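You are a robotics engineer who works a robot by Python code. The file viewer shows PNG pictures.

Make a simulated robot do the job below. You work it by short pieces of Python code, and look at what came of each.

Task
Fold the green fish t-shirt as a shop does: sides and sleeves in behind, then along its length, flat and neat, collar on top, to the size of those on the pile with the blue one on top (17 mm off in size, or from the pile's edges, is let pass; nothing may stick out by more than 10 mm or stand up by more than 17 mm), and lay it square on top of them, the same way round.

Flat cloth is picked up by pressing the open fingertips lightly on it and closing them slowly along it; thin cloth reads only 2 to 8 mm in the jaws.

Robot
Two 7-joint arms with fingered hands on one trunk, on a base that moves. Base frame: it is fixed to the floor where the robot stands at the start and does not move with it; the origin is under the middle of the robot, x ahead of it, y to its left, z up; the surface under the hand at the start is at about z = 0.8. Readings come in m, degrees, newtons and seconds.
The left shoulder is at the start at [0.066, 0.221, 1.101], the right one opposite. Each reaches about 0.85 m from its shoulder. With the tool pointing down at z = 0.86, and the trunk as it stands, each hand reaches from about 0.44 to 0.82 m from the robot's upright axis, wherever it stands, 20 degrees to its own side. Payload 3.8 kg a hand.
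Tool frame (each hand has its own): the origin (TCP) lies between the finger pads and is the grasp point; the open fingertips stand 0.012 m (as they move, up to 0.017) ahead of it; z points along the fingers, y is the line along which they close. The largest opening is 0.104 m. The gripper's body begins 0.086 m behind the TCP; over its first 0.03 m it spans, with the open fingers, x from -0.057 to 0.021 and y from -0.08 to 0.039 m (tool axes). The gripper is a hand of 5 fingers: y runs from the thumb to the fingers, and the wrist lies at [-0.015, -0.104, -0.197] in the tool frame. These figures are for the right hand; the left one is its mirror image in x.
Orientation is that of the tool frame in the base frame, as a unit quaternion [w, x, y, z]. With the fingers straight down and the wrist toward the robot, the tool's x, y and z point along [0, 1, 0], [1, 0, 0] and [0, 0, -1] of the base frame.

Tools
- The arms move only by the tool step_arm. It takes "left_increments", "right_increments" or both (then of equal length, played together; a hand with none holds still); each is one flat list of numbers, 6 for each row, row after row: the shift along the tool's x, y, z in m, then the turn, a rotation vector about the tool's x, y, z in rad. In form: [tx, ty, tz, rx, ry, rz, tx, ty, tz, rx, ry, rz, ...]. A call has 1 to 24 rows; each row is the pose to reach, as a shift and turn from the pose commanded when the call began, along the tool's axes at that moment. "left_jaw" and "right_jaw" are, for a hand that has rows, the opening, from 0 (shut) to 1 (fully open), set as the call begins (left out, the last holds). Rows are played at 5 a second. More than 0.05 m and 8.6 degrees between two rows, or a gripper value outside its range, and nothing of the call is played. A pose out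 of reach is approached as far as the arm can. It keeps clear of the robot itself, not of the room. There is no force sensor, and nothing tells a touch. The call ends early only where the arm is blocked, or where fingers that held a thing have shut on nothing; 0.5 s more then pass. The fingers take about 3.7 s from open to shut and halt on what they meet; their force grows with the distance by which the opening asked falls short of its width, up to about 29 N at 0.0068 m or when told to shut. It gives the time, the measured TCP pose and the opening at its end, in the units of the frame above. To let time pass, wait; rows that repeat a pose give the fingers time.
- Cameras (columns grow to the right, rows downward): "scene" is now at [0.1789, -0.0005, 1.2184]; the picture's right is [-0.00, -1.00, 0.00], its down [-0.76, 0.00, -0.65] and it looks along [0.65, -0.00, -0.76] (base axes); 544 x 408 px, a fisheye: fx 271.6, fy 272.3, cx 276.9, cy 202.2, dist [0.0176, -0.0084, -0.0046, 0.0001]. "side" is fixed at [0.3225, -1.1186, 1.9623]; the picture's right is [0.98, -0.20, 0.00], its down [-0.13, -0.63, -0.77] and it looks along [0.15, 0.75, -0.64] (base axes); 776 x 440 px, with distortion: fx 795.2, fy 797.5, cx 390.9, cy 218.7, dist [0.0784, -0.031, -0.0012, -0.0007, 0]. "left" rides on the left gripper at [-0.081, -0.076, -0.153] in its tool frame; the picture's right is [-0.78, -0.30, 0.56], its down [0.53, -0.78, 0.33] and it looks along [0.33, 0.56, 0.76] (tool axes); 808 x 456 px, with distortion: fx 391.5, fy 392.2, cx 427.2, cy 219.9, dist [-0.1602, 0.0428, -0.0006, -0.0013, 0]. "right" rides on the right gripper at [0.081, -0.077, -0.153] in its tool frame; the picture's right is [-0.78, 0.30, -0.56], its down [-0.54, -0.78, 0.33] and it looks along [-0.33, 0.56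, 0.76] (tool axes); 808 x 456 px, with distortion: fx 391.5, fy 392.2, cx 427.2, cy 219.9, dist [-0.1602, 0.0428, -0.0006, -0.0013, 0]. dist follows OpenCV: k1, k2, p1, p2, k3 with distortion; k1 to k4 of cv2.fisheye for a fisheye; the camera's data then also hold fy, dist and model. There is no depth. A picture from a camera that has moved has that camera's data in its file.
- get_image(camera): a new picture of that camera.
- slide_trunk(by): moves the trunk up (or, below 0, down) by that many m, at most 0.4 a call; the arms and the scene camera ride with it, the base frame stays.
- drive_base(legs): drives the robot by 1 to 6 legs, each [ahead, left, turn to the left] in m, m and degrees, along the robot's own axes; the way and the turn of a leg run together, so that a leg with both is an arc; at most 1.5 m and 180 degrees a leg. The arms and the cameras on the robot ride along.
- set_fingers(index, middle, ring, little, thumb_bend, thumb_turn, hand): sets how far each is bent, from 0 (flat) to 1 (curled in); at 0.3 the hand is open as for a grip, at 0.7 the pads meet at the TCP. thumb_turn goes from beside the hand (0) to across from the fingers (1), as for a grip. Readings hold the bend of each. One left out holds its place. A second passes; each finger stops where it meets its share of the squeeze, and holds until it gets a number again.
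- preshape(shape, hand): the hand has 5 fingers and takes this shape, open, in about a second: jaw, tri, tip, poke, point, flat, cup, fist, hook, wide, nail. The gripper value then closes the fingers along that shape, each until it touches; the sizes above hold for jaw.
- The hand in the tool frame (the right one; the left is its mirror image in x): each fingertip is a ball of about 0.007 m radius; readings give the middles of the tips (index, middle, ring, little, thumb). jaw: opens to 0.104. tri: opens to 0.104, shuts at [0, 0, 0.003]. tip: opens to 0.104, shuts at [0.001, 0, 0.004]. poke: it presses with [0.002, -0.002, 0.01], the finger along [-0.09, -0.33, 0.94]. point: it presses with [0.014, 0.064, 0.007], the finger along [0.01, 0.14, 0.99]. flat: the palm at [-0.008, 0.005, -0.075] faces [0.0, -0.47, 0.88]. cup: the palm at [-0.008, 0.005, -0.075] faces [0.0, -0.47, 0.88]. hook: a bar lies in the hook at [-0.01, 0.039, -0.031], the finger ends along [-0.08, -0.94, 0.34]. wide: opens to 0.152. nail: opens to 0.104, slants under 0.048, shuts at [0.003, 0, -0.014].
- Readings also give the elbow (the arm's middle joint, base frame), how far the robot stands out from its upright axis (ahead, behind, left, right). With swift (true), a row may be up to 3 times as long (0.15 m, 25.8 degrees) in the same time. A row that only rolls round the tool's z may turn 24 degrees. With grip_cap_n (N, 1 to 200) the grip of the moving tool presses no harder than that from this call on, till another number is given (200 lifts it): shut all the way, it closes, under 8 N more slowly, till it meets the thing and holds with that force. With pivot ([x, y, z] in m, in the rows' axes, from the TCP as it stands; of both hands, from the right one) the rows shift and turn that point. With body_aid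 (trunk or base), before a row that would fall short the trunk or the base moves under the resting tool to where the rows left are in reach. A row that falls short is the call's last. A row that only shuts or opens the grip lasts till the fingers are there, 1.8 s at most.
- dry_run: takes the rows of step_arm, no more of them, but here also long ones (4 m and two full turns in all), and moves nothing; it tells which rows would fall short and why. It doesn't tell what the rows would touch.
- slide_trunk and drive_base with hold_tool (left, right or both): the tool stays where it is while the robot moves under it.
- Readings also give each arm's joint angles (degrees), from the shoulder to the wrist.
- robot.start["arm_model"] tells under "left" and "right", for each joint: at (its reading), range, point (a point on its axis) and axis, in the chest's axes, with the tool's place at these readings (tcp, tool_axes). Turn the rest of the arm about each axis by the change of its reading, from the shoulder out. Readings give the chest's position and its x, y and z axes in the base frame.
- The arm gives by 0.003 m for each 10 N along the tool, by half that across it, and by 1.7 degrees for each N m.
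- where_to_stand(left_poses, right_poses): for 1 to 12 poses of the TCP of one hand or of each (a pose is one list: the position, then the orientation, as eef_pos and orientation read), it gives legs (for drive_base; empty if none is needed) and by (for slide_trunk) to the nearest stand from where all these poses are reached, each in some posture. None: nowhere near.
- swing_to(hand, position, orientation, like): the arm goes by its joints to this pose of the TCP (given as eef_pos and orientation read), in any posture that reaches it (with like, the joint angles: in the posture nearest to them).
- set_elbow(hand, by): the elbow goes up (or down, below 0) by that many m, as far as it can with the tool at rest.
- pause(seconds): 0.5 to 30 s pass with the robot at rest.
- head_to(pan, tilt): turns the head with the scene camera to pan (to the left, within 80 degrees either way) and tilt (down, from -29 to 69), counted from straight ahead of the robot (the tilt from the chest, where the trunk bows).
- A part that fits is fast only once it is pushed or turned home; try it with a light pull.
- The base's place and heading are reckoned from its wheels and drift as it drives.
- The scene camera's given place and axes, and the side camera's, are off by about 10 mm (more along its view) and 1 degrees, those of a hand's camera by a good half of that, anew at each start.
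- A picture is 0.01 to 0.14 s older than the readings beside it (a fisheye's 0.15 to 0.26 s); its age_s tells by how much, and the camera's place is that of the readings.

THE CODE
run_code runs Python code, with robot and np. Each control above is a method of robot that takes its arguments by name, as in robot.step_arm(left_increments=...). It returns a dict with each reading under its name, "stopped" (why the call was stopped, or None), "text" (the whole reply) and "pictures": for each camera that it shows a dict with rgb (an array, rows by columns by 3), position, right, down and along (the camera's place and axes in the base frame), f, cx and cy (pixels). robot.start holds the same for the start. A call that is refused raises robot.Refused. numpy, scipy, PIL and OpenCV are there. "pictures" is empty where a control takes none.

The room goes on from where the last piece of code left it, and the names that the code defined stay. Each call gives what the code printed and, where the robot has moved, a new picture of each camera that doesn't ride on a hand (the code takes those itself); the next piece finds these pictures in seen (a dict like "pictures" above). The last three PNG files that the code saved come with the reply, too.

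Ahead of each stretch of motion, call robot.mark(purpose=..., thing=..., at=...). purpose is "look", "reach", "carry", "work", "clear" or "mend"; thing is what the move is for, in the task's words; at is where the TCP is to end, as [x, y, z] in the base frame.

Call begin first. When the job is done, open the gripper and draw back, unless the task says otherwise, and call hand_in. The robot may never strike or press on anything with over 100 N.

Request:
begin()

```text
The code runs in /workdir/runs/start0.
time_s: 0.0
left_eef_pos: [0.4449, 0.1718, 1.0925]
left_orientation: [0.001, 0.706, 0.708, 0.002]
left_opening: 0.1036
left_shape: jaw
left_bend: [0.3, 0.3, 0.3, 0.3, 0.3, 0.97]
left_fingertips: [[-0.006, 0.0577, 0.0025], [0.0104, 0.0588, 0.0036], [0.028, 0.0599, -0.0002], [0.0444, 0.0564, -0.0189], [0.0, -0.0587, 0.0021]]
left_joint angles: [113.9, 60.4, -66.6, 126.2, 81.4, -98.6, 62.8]
left_elbow: [0.227, 0.462, 1.1491]
right_eef_pos: [0.4359, -0.2399, 1.0908]
right_orientation: [-0.004, 0.71, 0.705, -0.001]
right_opening: 0.1036
right_shape: jaw
right_bend: [0.3, 0.3, 0.3, 0.3, 0.3, 0.97]
right_fingertips: [[0.0062, 0.0574, 0.0027], [-0.0107, 0.059, 0.0045], [-0.0287, 0.059, -0.0003], [-0.0429, 0.0564, -0.0187], [0.0003, -0.0588, 0.0019]]
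right_joint angles: [11.0, 116.7, 30.0, 127.6, 101.4, -69.7, 50.9]
right_elbow: [0.0918, -0.4749, 1.245]
trunk travel left (down, up): [-0.183, 0.273]
robot x, y, heading: [-0.0006, 0.0021, -0.0]
stands out: [0.52, 0.32, 0.53, 0.55]
chest position: [0.0265, -0.0001, 1.1085]
chest axes: [[0.9809, 0.0, -0.1943], [0.0, 1.0, 0.0], [0.1943, 0.0, 0.9809]]
head pan, tilt: [-0.3, 38.2]
at 0 s; pictures: scene, side
```

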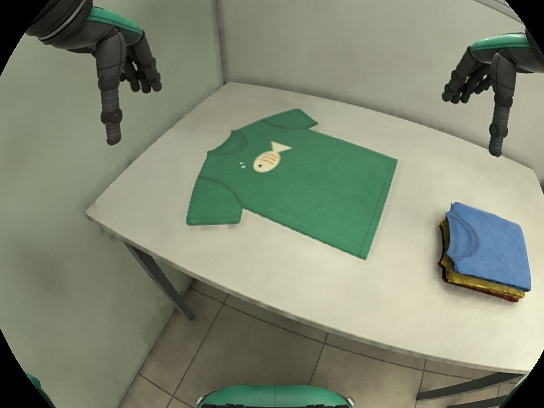

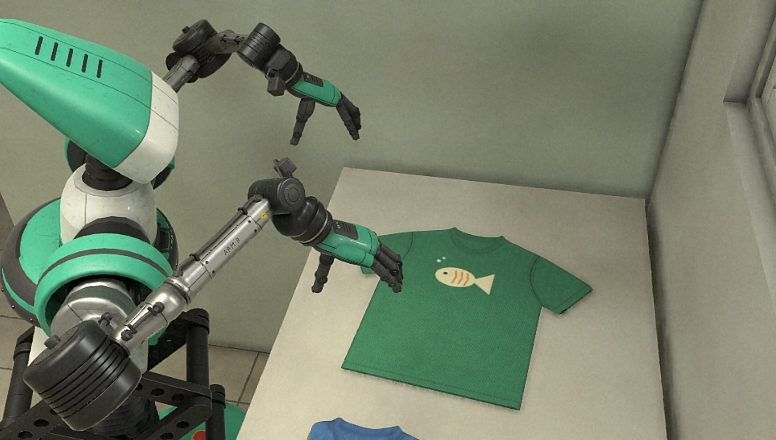

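```python
import numpy as np, cv2, json, os
from PIL import Image
print(robot.start.keys())
for k,v in robot.start['pictures'].items():
    print(k,{a:(b if a!='rgb' else b.shape) for a,b in v.items()})
print(robot.start['arm_model'])
print(os.getcwd(), os.listdir('.'))
for k,v in robot.start['pictures'].items():
    im=Image.fromarray(v['rgb']); im.resize((im.width*2+im.width//2,im.height*2+im.height//2),Image.LANCZOS).save(f'{k}_big.png')
```

```text
dict_keys(['stopped', 'text', 'time_s', 'left_eef_pos', 'left_orientation', 'left_opening', 'left_shape', 'left_bend', 'left_fingertips', 'left_joint angles', 'left_elbow', 'right_eef_pos', 'right_orientation', 'right_opening', 'right_shape', 'right_bend', 'right_fingertips', 'right_joint angles', 'right_elbow', 'trunk travel left (down, up)', 'robot x, y, heading', 'stands out', 'chest position', 'chest axes', 'head pan, tilt', 'pictures', 'arm_model'])
scene {'position': array([ 1.7890e-01, -5.0000e-04,  1.2184e+00]), 'right': array([-4.7e-03, -1.0e+00,  9.0e-04]), 'down': array([-0.7595,  0.003 , -0.6505]), 'along': array([ 0.6505, -0.0038, -0.7595]), 'f': 271.6, 'cx': 276.9, 'cy': 202.2, 'fy': 272.3, 'dist': array([ 0.0176, -0.0084, -0.0046,  0.0001]), 'model': 'fisheye', 'age_s': 0.191, 'rgb': (408, 544, 3)}
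right {'position': array([ 0.3611, -0.159 ,  1.2449]), 'right': array([ 0.2941, -0.7802,  0.552 ]), 'down': array([-0.782 , -0.5285, -0.3303]), 'along': array([ 0.5495, -0.3346, -0.7656]), 'f': 391.5, 'cx': 427.2, 'cy': 219.9, 'fy': 392.2, 'dist': array([-0.1602,  0.0428, -0.0006, -0.0013,  0.    ]), 'model': 'radial', 'age_s': 0.048, 'rgb': (456, 808, 3)}
left {'position': array([0.369 , 0.0895, 1.2454]), 'right': array([-0.2908, -0.7759, -0.5599]), 'down': array([-0.7775,  0.5327, -0.3344]), 'along': array([ 0.5577,  0.338 , -0.7582]), 'f': 391.5, 'cx': 427.2, 'cy': 219.9, 'fy': 392.2, 'dist': array([-0.1602,  0.0428, -0.0006, -0.0013,  0.    ]), 'model': 'radial', 'age_s': 0.044, 'rgb': (456, 808, 3)}
side {'position': array([ 0.3225, -1.1186,  1.9623]), 'right': array([ 0.9807, -0.1956,  0.    ]), 'down': array([-0.1252, -0.6274, -0.7685]), 'along': array([ 0.1503,  0.7537, -0.6398]), 'f': 795.2, 'cx': 390.9, 'cy': 218.7, 'fy': 797.5, 'dist': array([ 0.0784, -0.031 , -0.0012, -0.0007,  0.    ]), 'model': 'radial', 'age_s': 0.075, 'rgb': (440, 776, 3)}
{'left': {'at': [113.94, 60.42, -66.62, 126.22, 81.4, -98.59, 62.84], 'range': [[-66.0, 170.0], [-23.0, 147.0], [-147.0, 147.0], [2.0, 144.0], [-164.0, 164.0], [-115.0, 115.0], [-172.0, 172.0]], 'point': [[0.0397, 0.1521, 0.0002], [0.0397, 0.2211, 0.0002], [0.0792, 0.2973, 0.0178], [0.1882, 0.4617, 0.0791], [0.2291, 0.3822, 0.1416], [0.2719, 0.1861, 0.2387], [0.313, 0.1863, 0.2022]], 'axis': [[0.0, -1.0, 0.0], [-0.406, 0.0, 0.9139], [-0.4511, -0.8697, -0.2004], [0.6881, -0.1959, -0.6987], [-0.192, 0.8794, -0.4356], [-0.5891, -0.4583, -0.6656], [-0.7475, -0.004, 0.6643]], 'slides': [False, False, False, False, False, False, False], 'tcp': [0.4133, 0.1719, 0.0659], 'tool_axes': [[-0.0043, 1.0, 0.0012], [0.9804, 0.0039, 0.1972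], [0.1972, 0.002, -0.9804]]}, 'right': {'at': [10.99, 116.71, 30.01, 127.63, 101.44, -69.69, 50.92], 'range': [[-66.0, 170.0], [-23.0, 147.0], [-147.0, 147.0], [2.0, 144.0], [-164.0, 164.0], [-115.0, 115.0], [-172.0, 172.0]], 'point': [[0.0397, -0.1521, 0.0002], [0.0397, -0.2211, 0.0002], [0.0322, -0.2994, 0.0389], [0.0373, -0.4753, 0.1469], [0.1181, -0.4162, 0.1901], [0.2649, -0.2549, 0.2366], [0.3057, -0.2549, 0.1997]], 'axis': [[0.0, -1.0, 0.0], [-0.9816, 0.0, -0.1908], [-0.0858, -0.8933, 0.4412], [-0.6385, 0.3892, 0.6639], [0.658, 0.7235, 0.2087], [0.5178, -0.636, 0.5722], [0.7411, -0.0007, -0.6714]], 'slides': [False, False, False, False, False, False, False], 'tcp': [0.4046, -0.2398, 0.0626], 'tool_axes': [[0.0054, 1.0, 0.005], [0.9822, -0.0063, 0.1878], [0.1878, 0.0039, -0.9822]]}}
/workdir/runs/start0 ['now.json', '.link', '.new', '.mark', '.shown', 'printed.txt', 'pics']
at 0 s; pictures: scene_big.png, side_big.png
```

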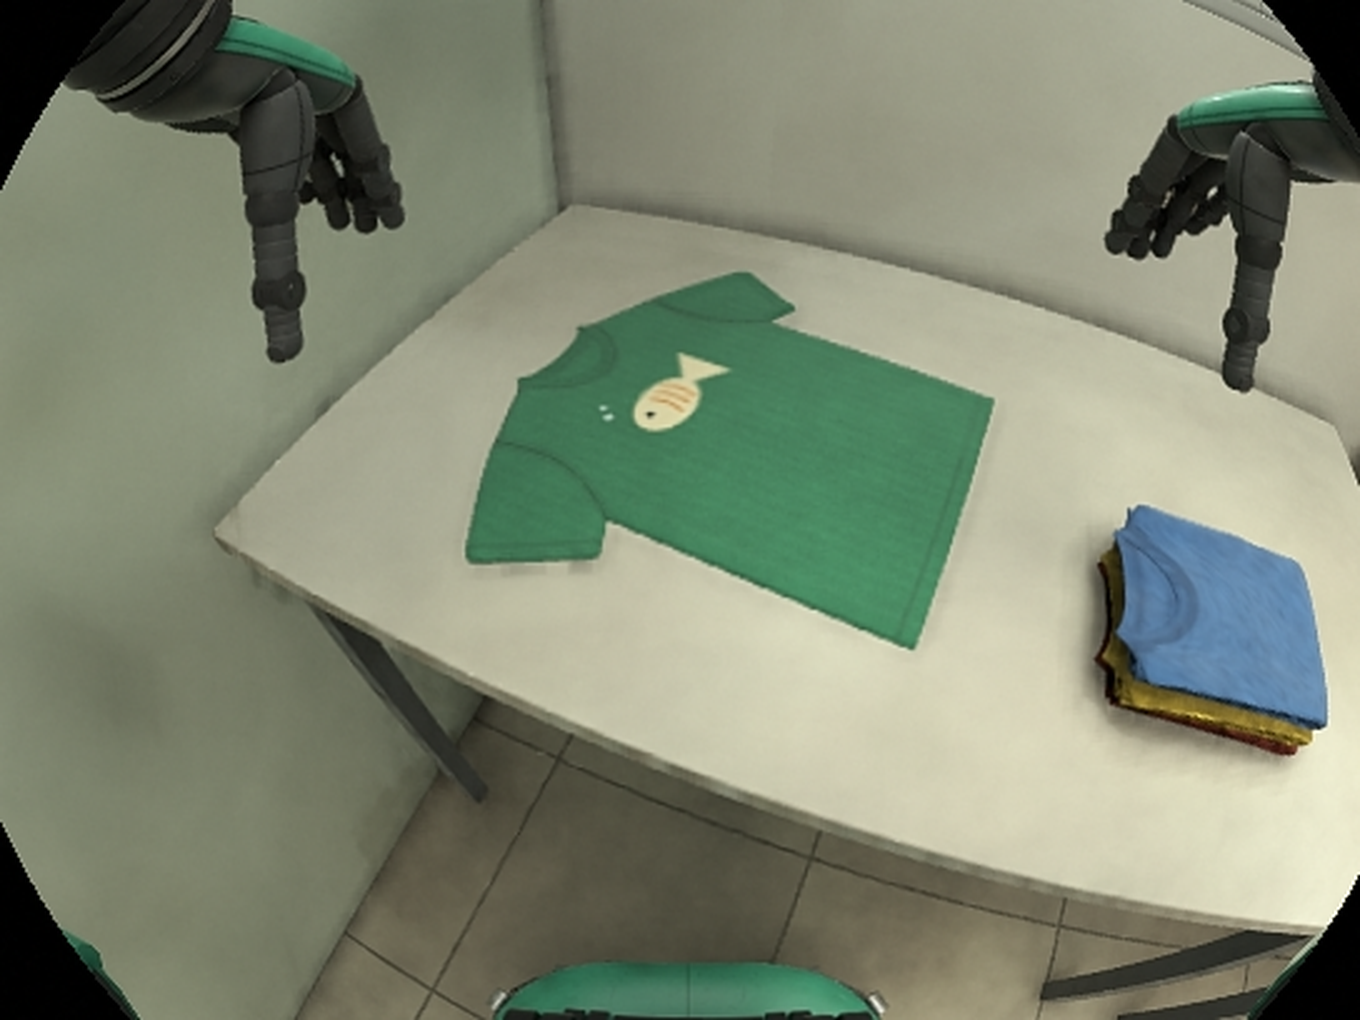

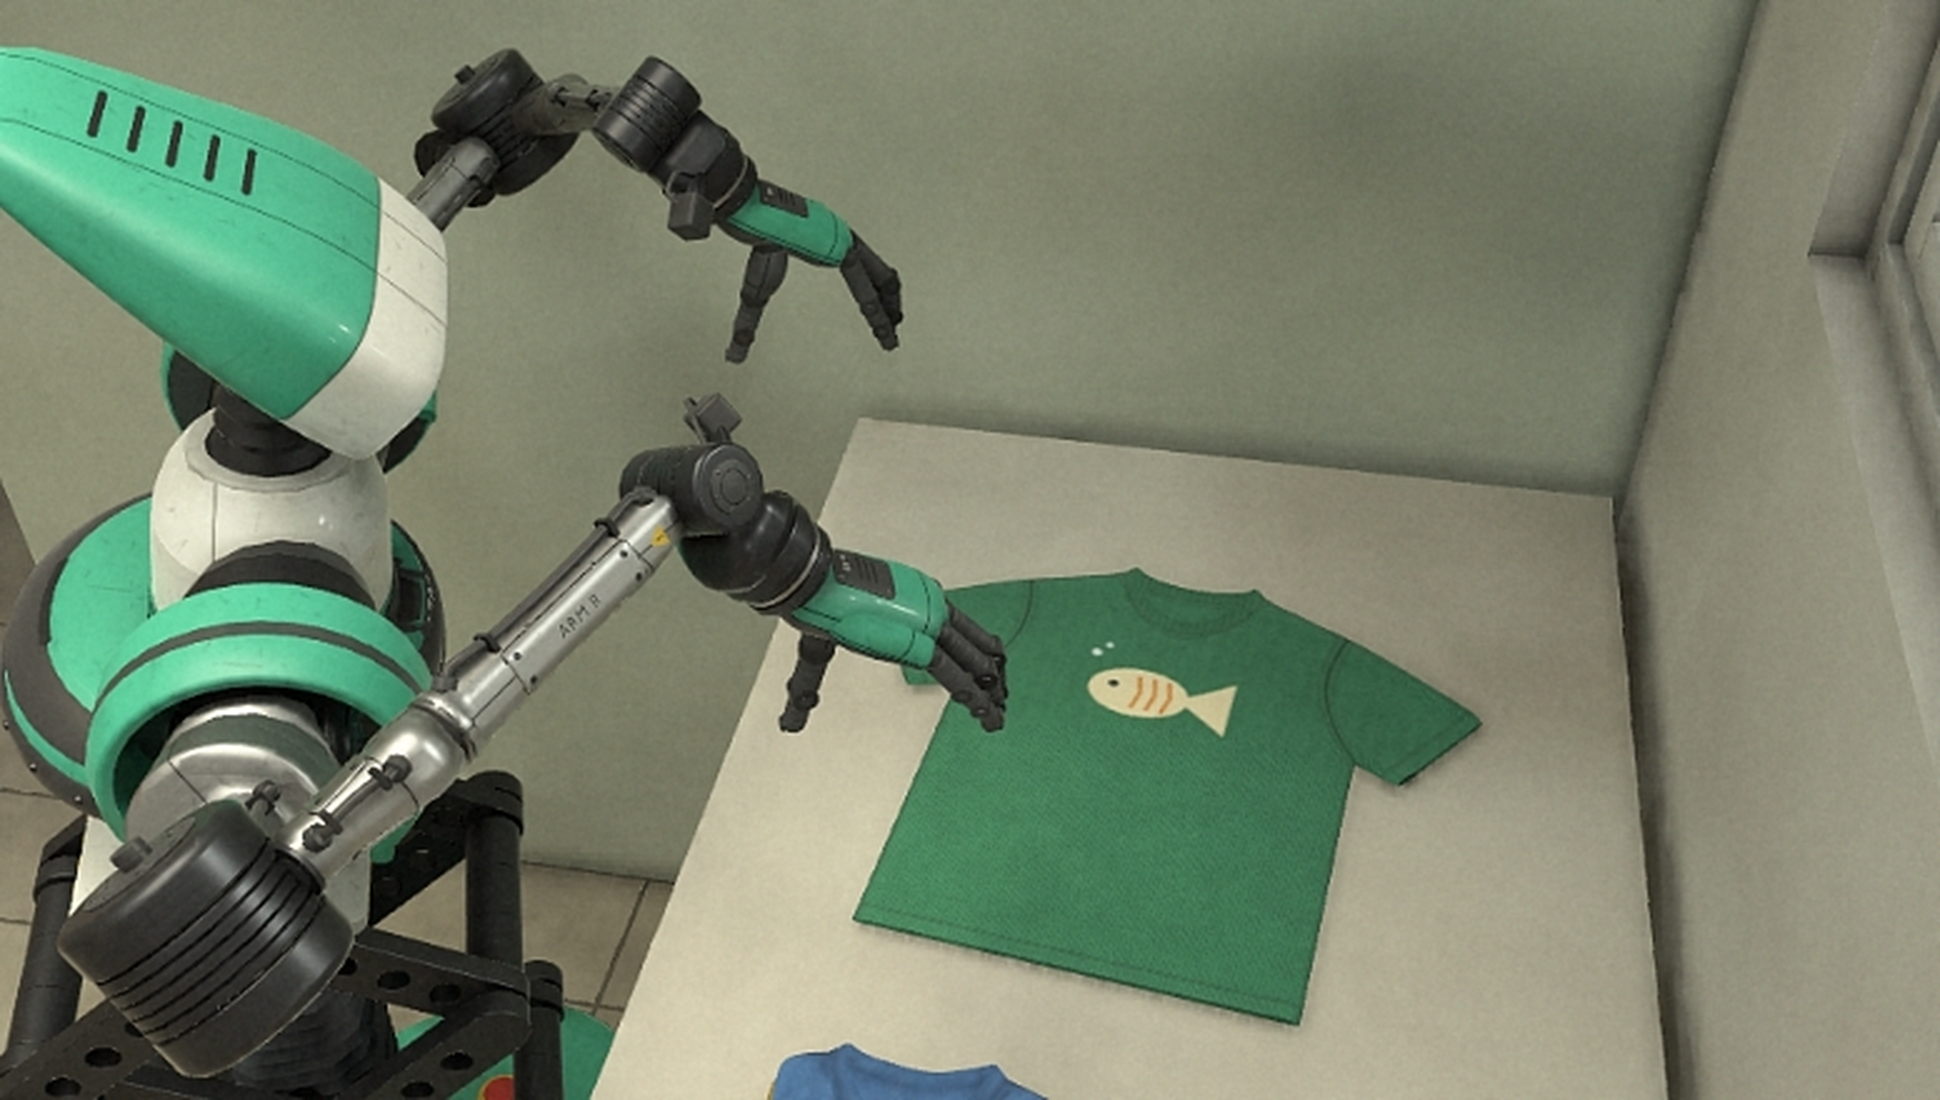

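```python
from scipy.spatial.transform import Rotation as Rot
def camK(c): return np.array([[c['f'],0,c['cx']],[0,c.get('fy',c['f']),c['cy']],[0,0,1.]])
def camR(c):
    R=np.array([c['right'],c['down'],c['along']],float)
    u,s,vt=np.linalg.svd(R); return u@vt
def proj(c,P):
    P=np.asarray(P,float); sh=P.shape[:-1]
    X=(P.reshape(-1,3)-np.asarray(c['position']))@camR(c).T
    d=c['dist']
    if c['model']=='fisheye':
        r=np.hypot(X[:,0],X[:,1]); th=np.arctan2(r,X[:,2])
        td=th*(1+d[0]*th**2+d[1]*th**4+d[2]*th**6+d[3]*th**8)
        x=td*X[:,0]/np.maximum(r,1e-9); y=td*X[:,1]/np.maximum(r,1e-9)
        bad=th>1.45
    else:
        a=X[:,0]/X[:,2]; b=X[:,1]/X[:,2]; r2=a*a+b*b
        k=1+d[0]*r2+d[1]*r2**2+d[4]*r2**3
        x=a*k+2*d[2]*a*b+d[3]*(r2+2*a*a); y=b*k+d[2]*(r2+2*b*b)+2*d[3]*a*b
        bad=(X[:,2]<=0.01)|(r2>3.0)
    uv=np.stack([x*c['f']+c['cx'],y*c.get('fy',c['f'])+c['cy']],-1)
    uv[bad]=-1e4
    return uv.reshape(sh+(2,))
def ray(c,uv):
    uv=np.asarray(uv,float).reshape(-1,1,2)
    if c['model']=='fisheye':
        n=cv2.fisheye.undistortPoints(uv,camK(c),np.asarray(c['dist'],float).reshape(4,1))
    else:
        n=cv2.undistortPointsIter(uv,camK(c),np.asarray(c['dist'],float),None,None,(cv2.TERM_CRITERIA_COUNT,50,0))
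    n=n.reshape(-1,2); d=np.c_[n,np.ones(len(n))]@camR(c)
    return d/np.linalg.norm(d,axis=1,keepdims=True)
def onz(c,uv,z):
    d=ray(c,uv); p=np.asarray(c['position'])
    return p+d*((z-p[2])/d[:,2])[:,None]
def ortho(c,z,xr=(0.2,1.2),yr=(-0.8,0.6),res=0.001):
    xs=np.arange(xr[1],xr[0],-res); ys=np.arange(yr[1],yr[0],-res)
    P=np.zeros((len(xs),len(ys),3)); P[...,0]=xs[:,None]; P[...,1]=ys[None,:]; P[...,2]=z
    uv=proj(c,P).astype(np.float32)
    im=cv2.remap(c['rgb'],uv[...,0],uv[...,1],cv2.INTER_CUBIC)
    im=np.ascontiguousarray(im)
    for x in np.arange(np.ceil(xr[0]*10)/10,xr[1],0.1):
        r=int(round((xr[1]-x)/res)); cv2.line(im,(0,r),(12,r),(255,0,0),1); cv2.putText(im,f'{x:.1f}',(14,r+4),0,0.45,(255,0,0),1)
        for y in np.arange(np.ceil(yr[0]*10)/10,yr[1],0.1):
            cc=int(round((yr[1]-y)/res)); cv2.drawMarker(im,(cc,r),(255,0,0),cv2.MARKER_CROSS,7,1)
    for y in np.arange(np.ceil(yr[0]*10)/10,yr[1],0.1):
        cc=int(round((yr[1]-y)/res)); cv2.putText(im,f'{y:.1f}',(cc-12,14),0,0.45,(255,0,0),1)
    return im
def save(im,n): Image.fromarray(im).save(n)
S0=robot.start['pictures']
save(ortho(S0['scene'],0.8),'o_scene.png'); save(ortho(S0['side'],0.8),'o_side.png')
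save(np.vstack([S0['left']['rgb'],S0['right']['rgb']]),'hands.png')
```

```text
at 0 s; pictures: o_scene.png, o_side.png, hands.png
```

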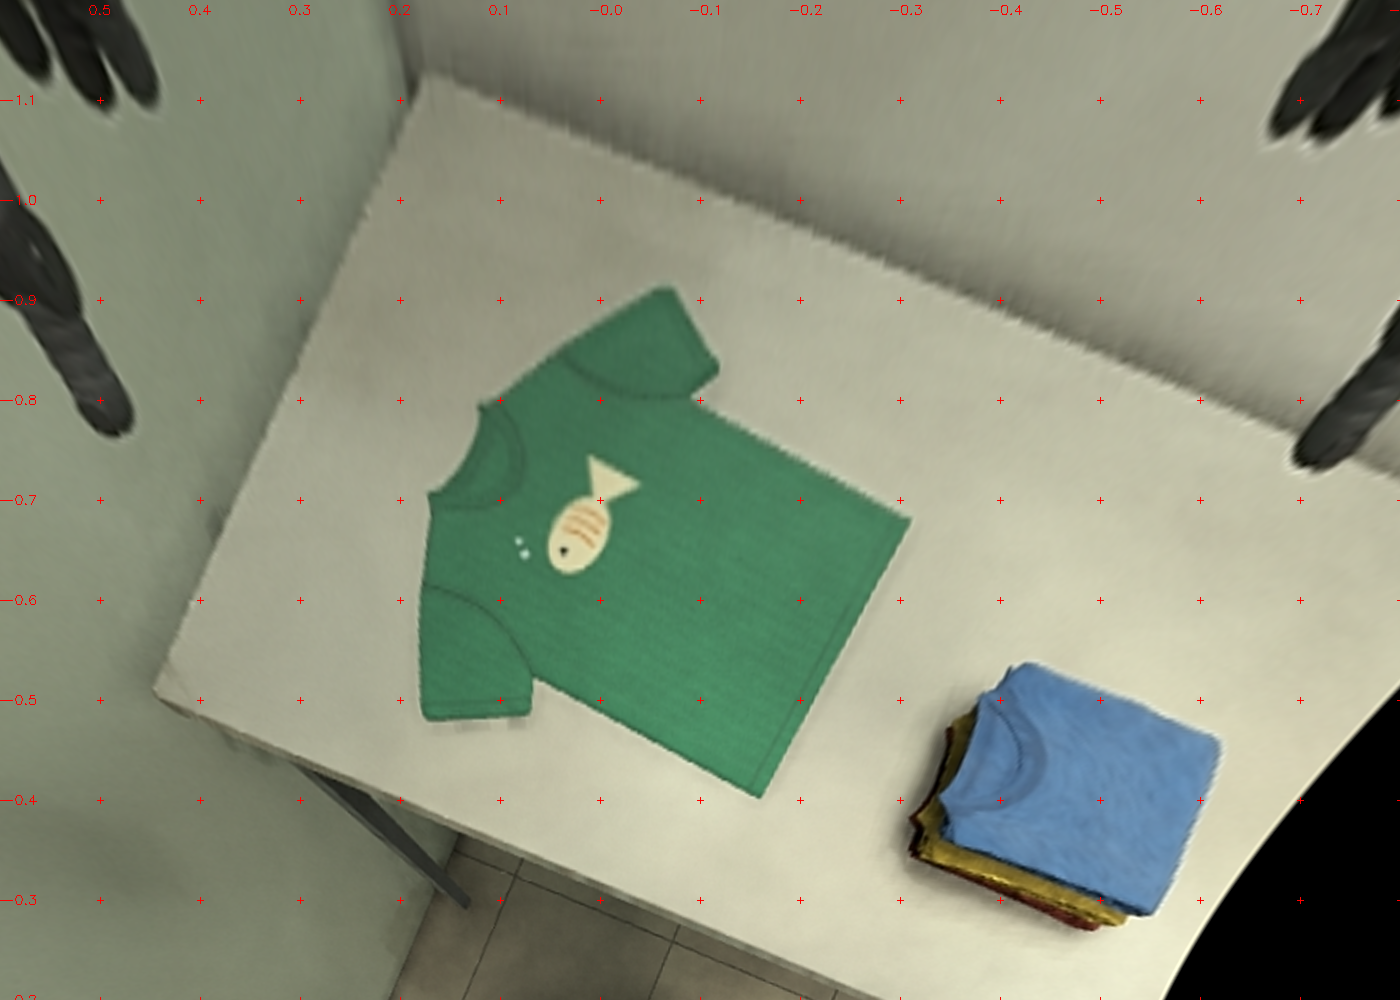

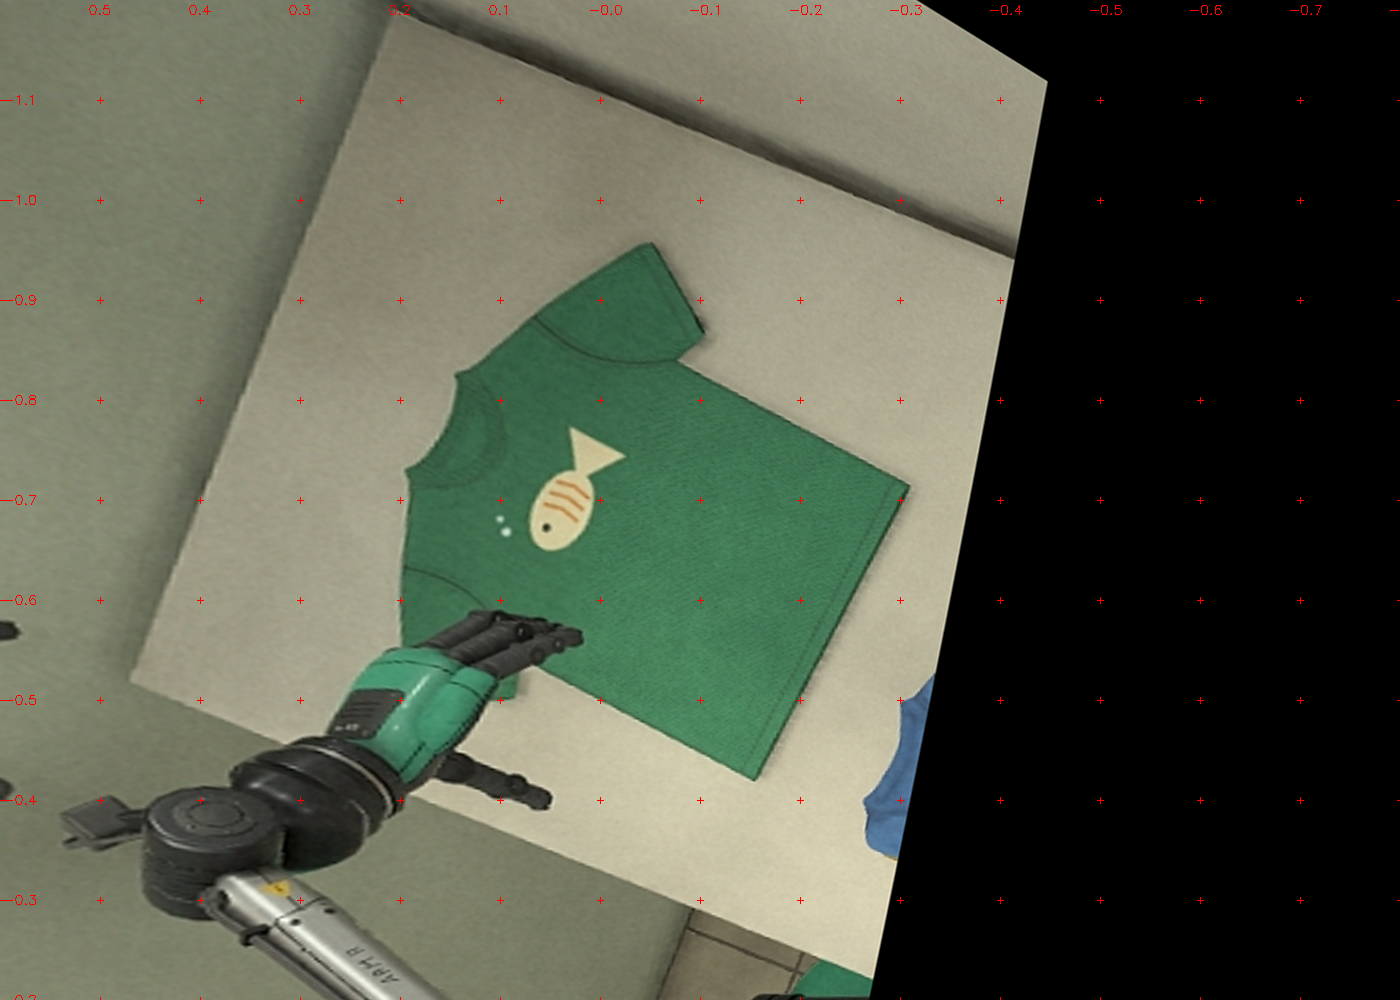

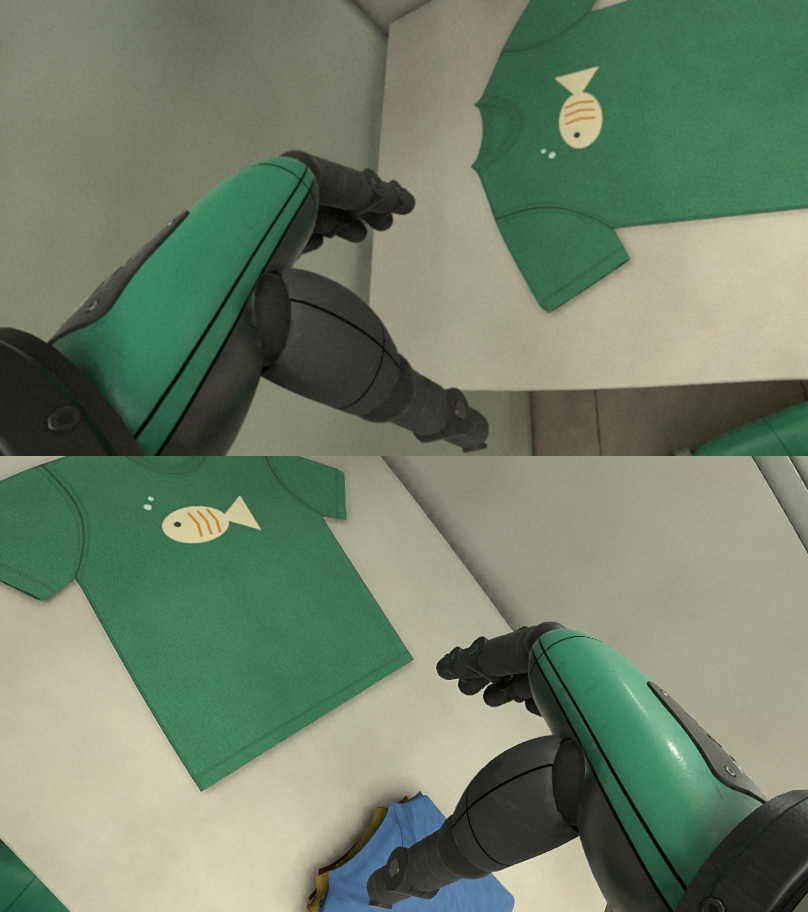

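```python
def crop(c,x0,y0,x1,y1,s=5,grid=20):
    rgb=c['rgb'] if isinstance(c,dict) else c
    im=cv2.resize(rgb[y0:y1,x0:x1],None,fx=s,fy=s,interpolation=cv2.INTER_CUBIC)
    im=np.ascontiguousarray(im)
    if grid:
        for x in range((x0+grid-1)//grid*grid,x1,grid):
            X=int((x-x0+0.5)*s); cv2.line(im,(X,0),(X,8),(255,0,0),1); cv2.putText(im,str(x),(X-12,20),0,0.4,(255,0,0),1)
        for y in range((y0+grid-1)//grid*grid,y1,grid):
            Y=int((y-y0+0.5)*s); cv2.line(im,(0,Y),(8,Y),(255,0,0),1); cv2.putText(im,str(y),(10,Y+4),0,0.4,(255,0,0),1)
    return im
save(crop(S0['scene'],425,190,544,315,8),'a.png')
save(crop(S0['right'],290,320,530,456,6),'b.png')
save(crop(S0['side'],420,210,610,420,6),'c.png')
```

```text
at 0 s; pictures: a.png, b.png, c.png
```

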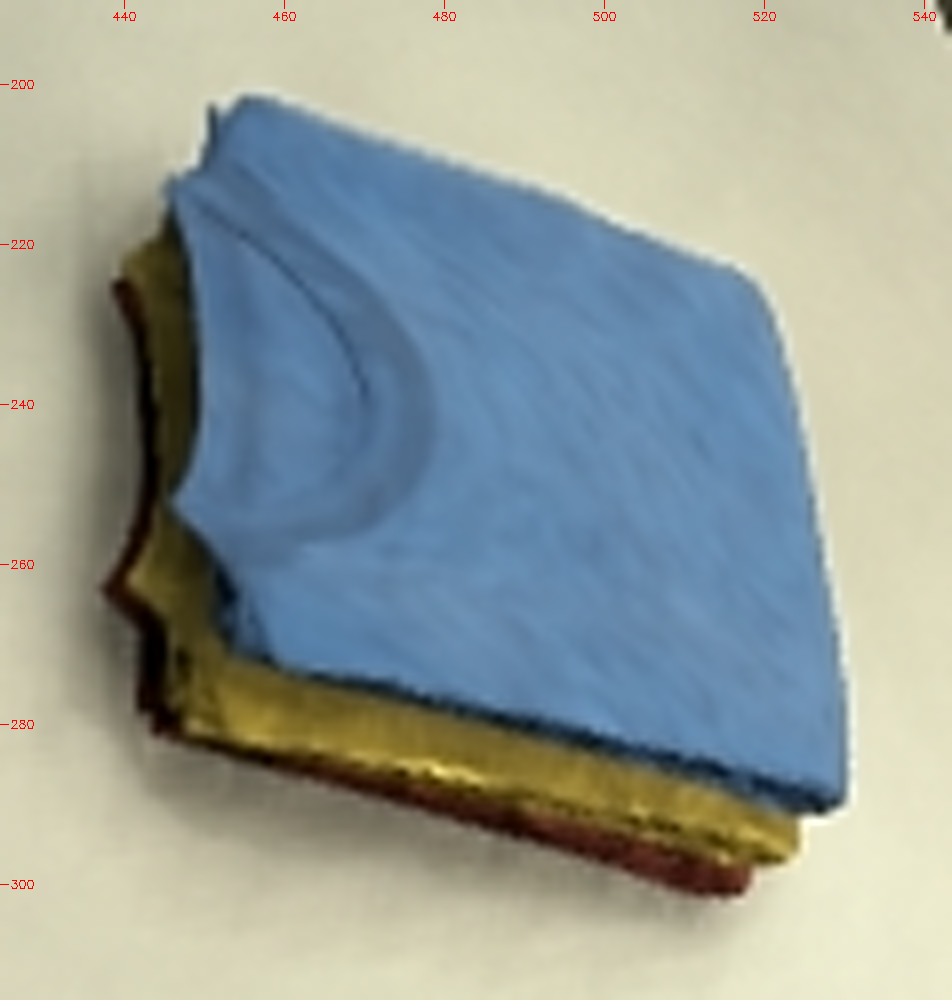

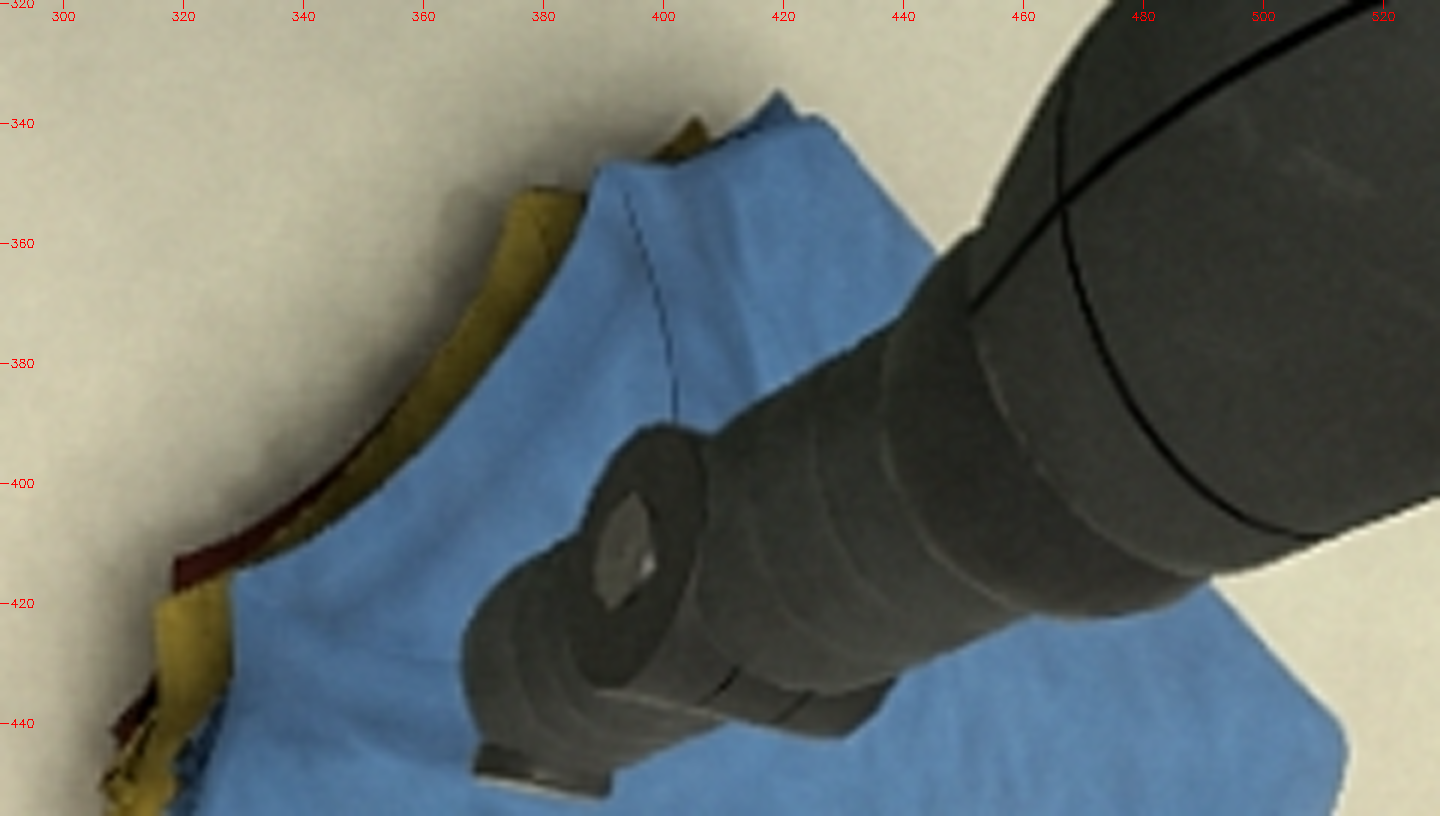

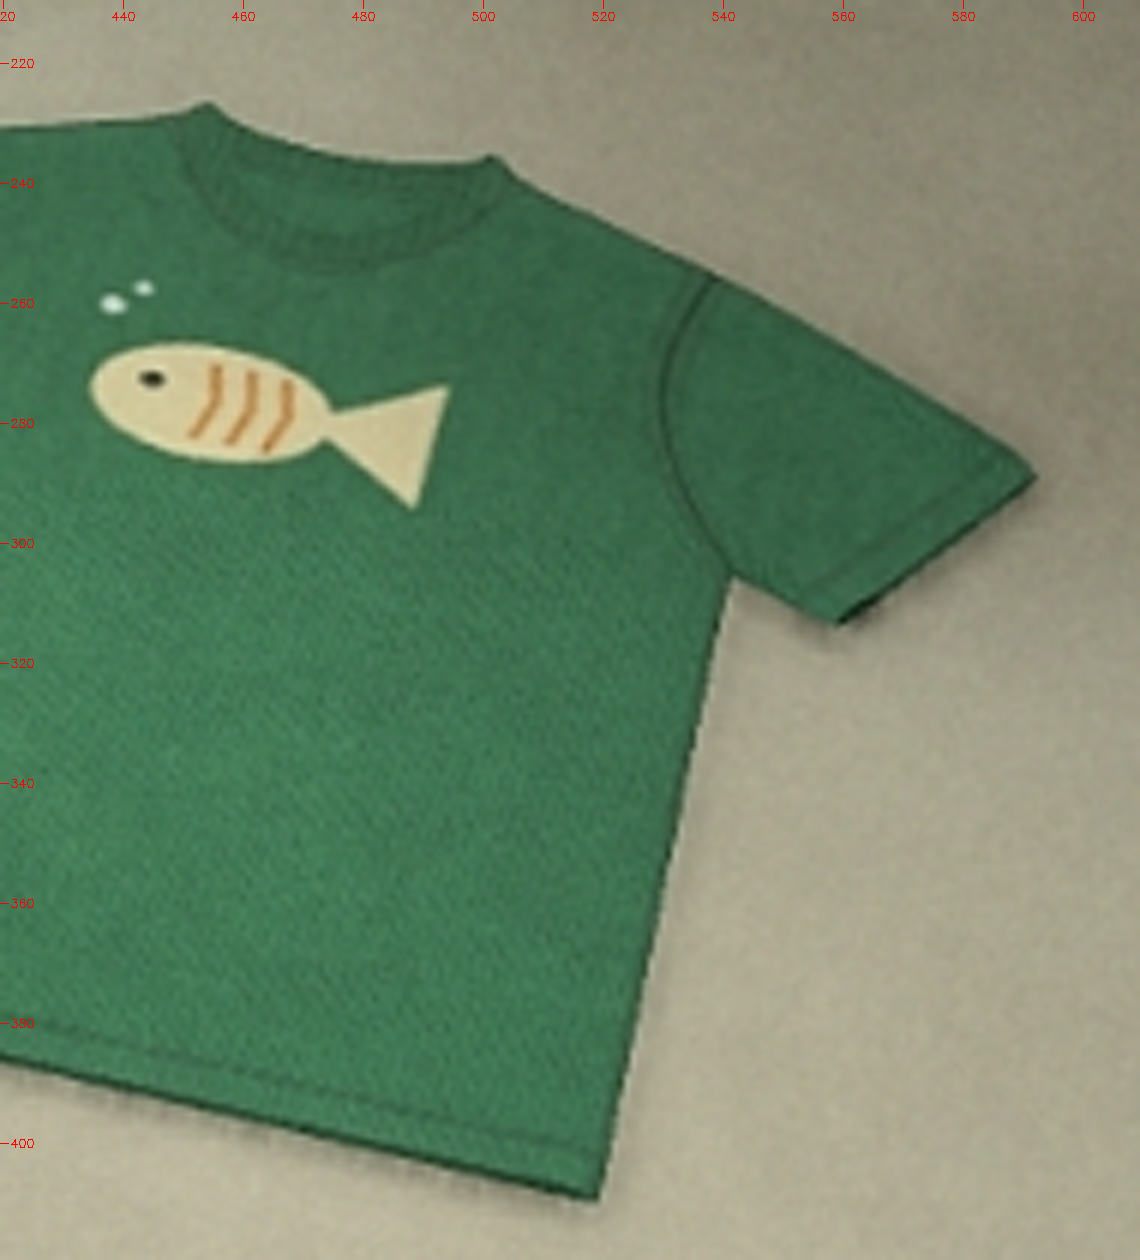

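```python
save(crop(S0['scene'],175,95,410,270,6),'a.png')
save(crop(S0['right'],0,0,430,350,3),'b.png')
save(crop(S0['left'],360,0,808,400,3),'c.png')
```

```text
at 0 s; pictures: a.png, b.png, c.png
```

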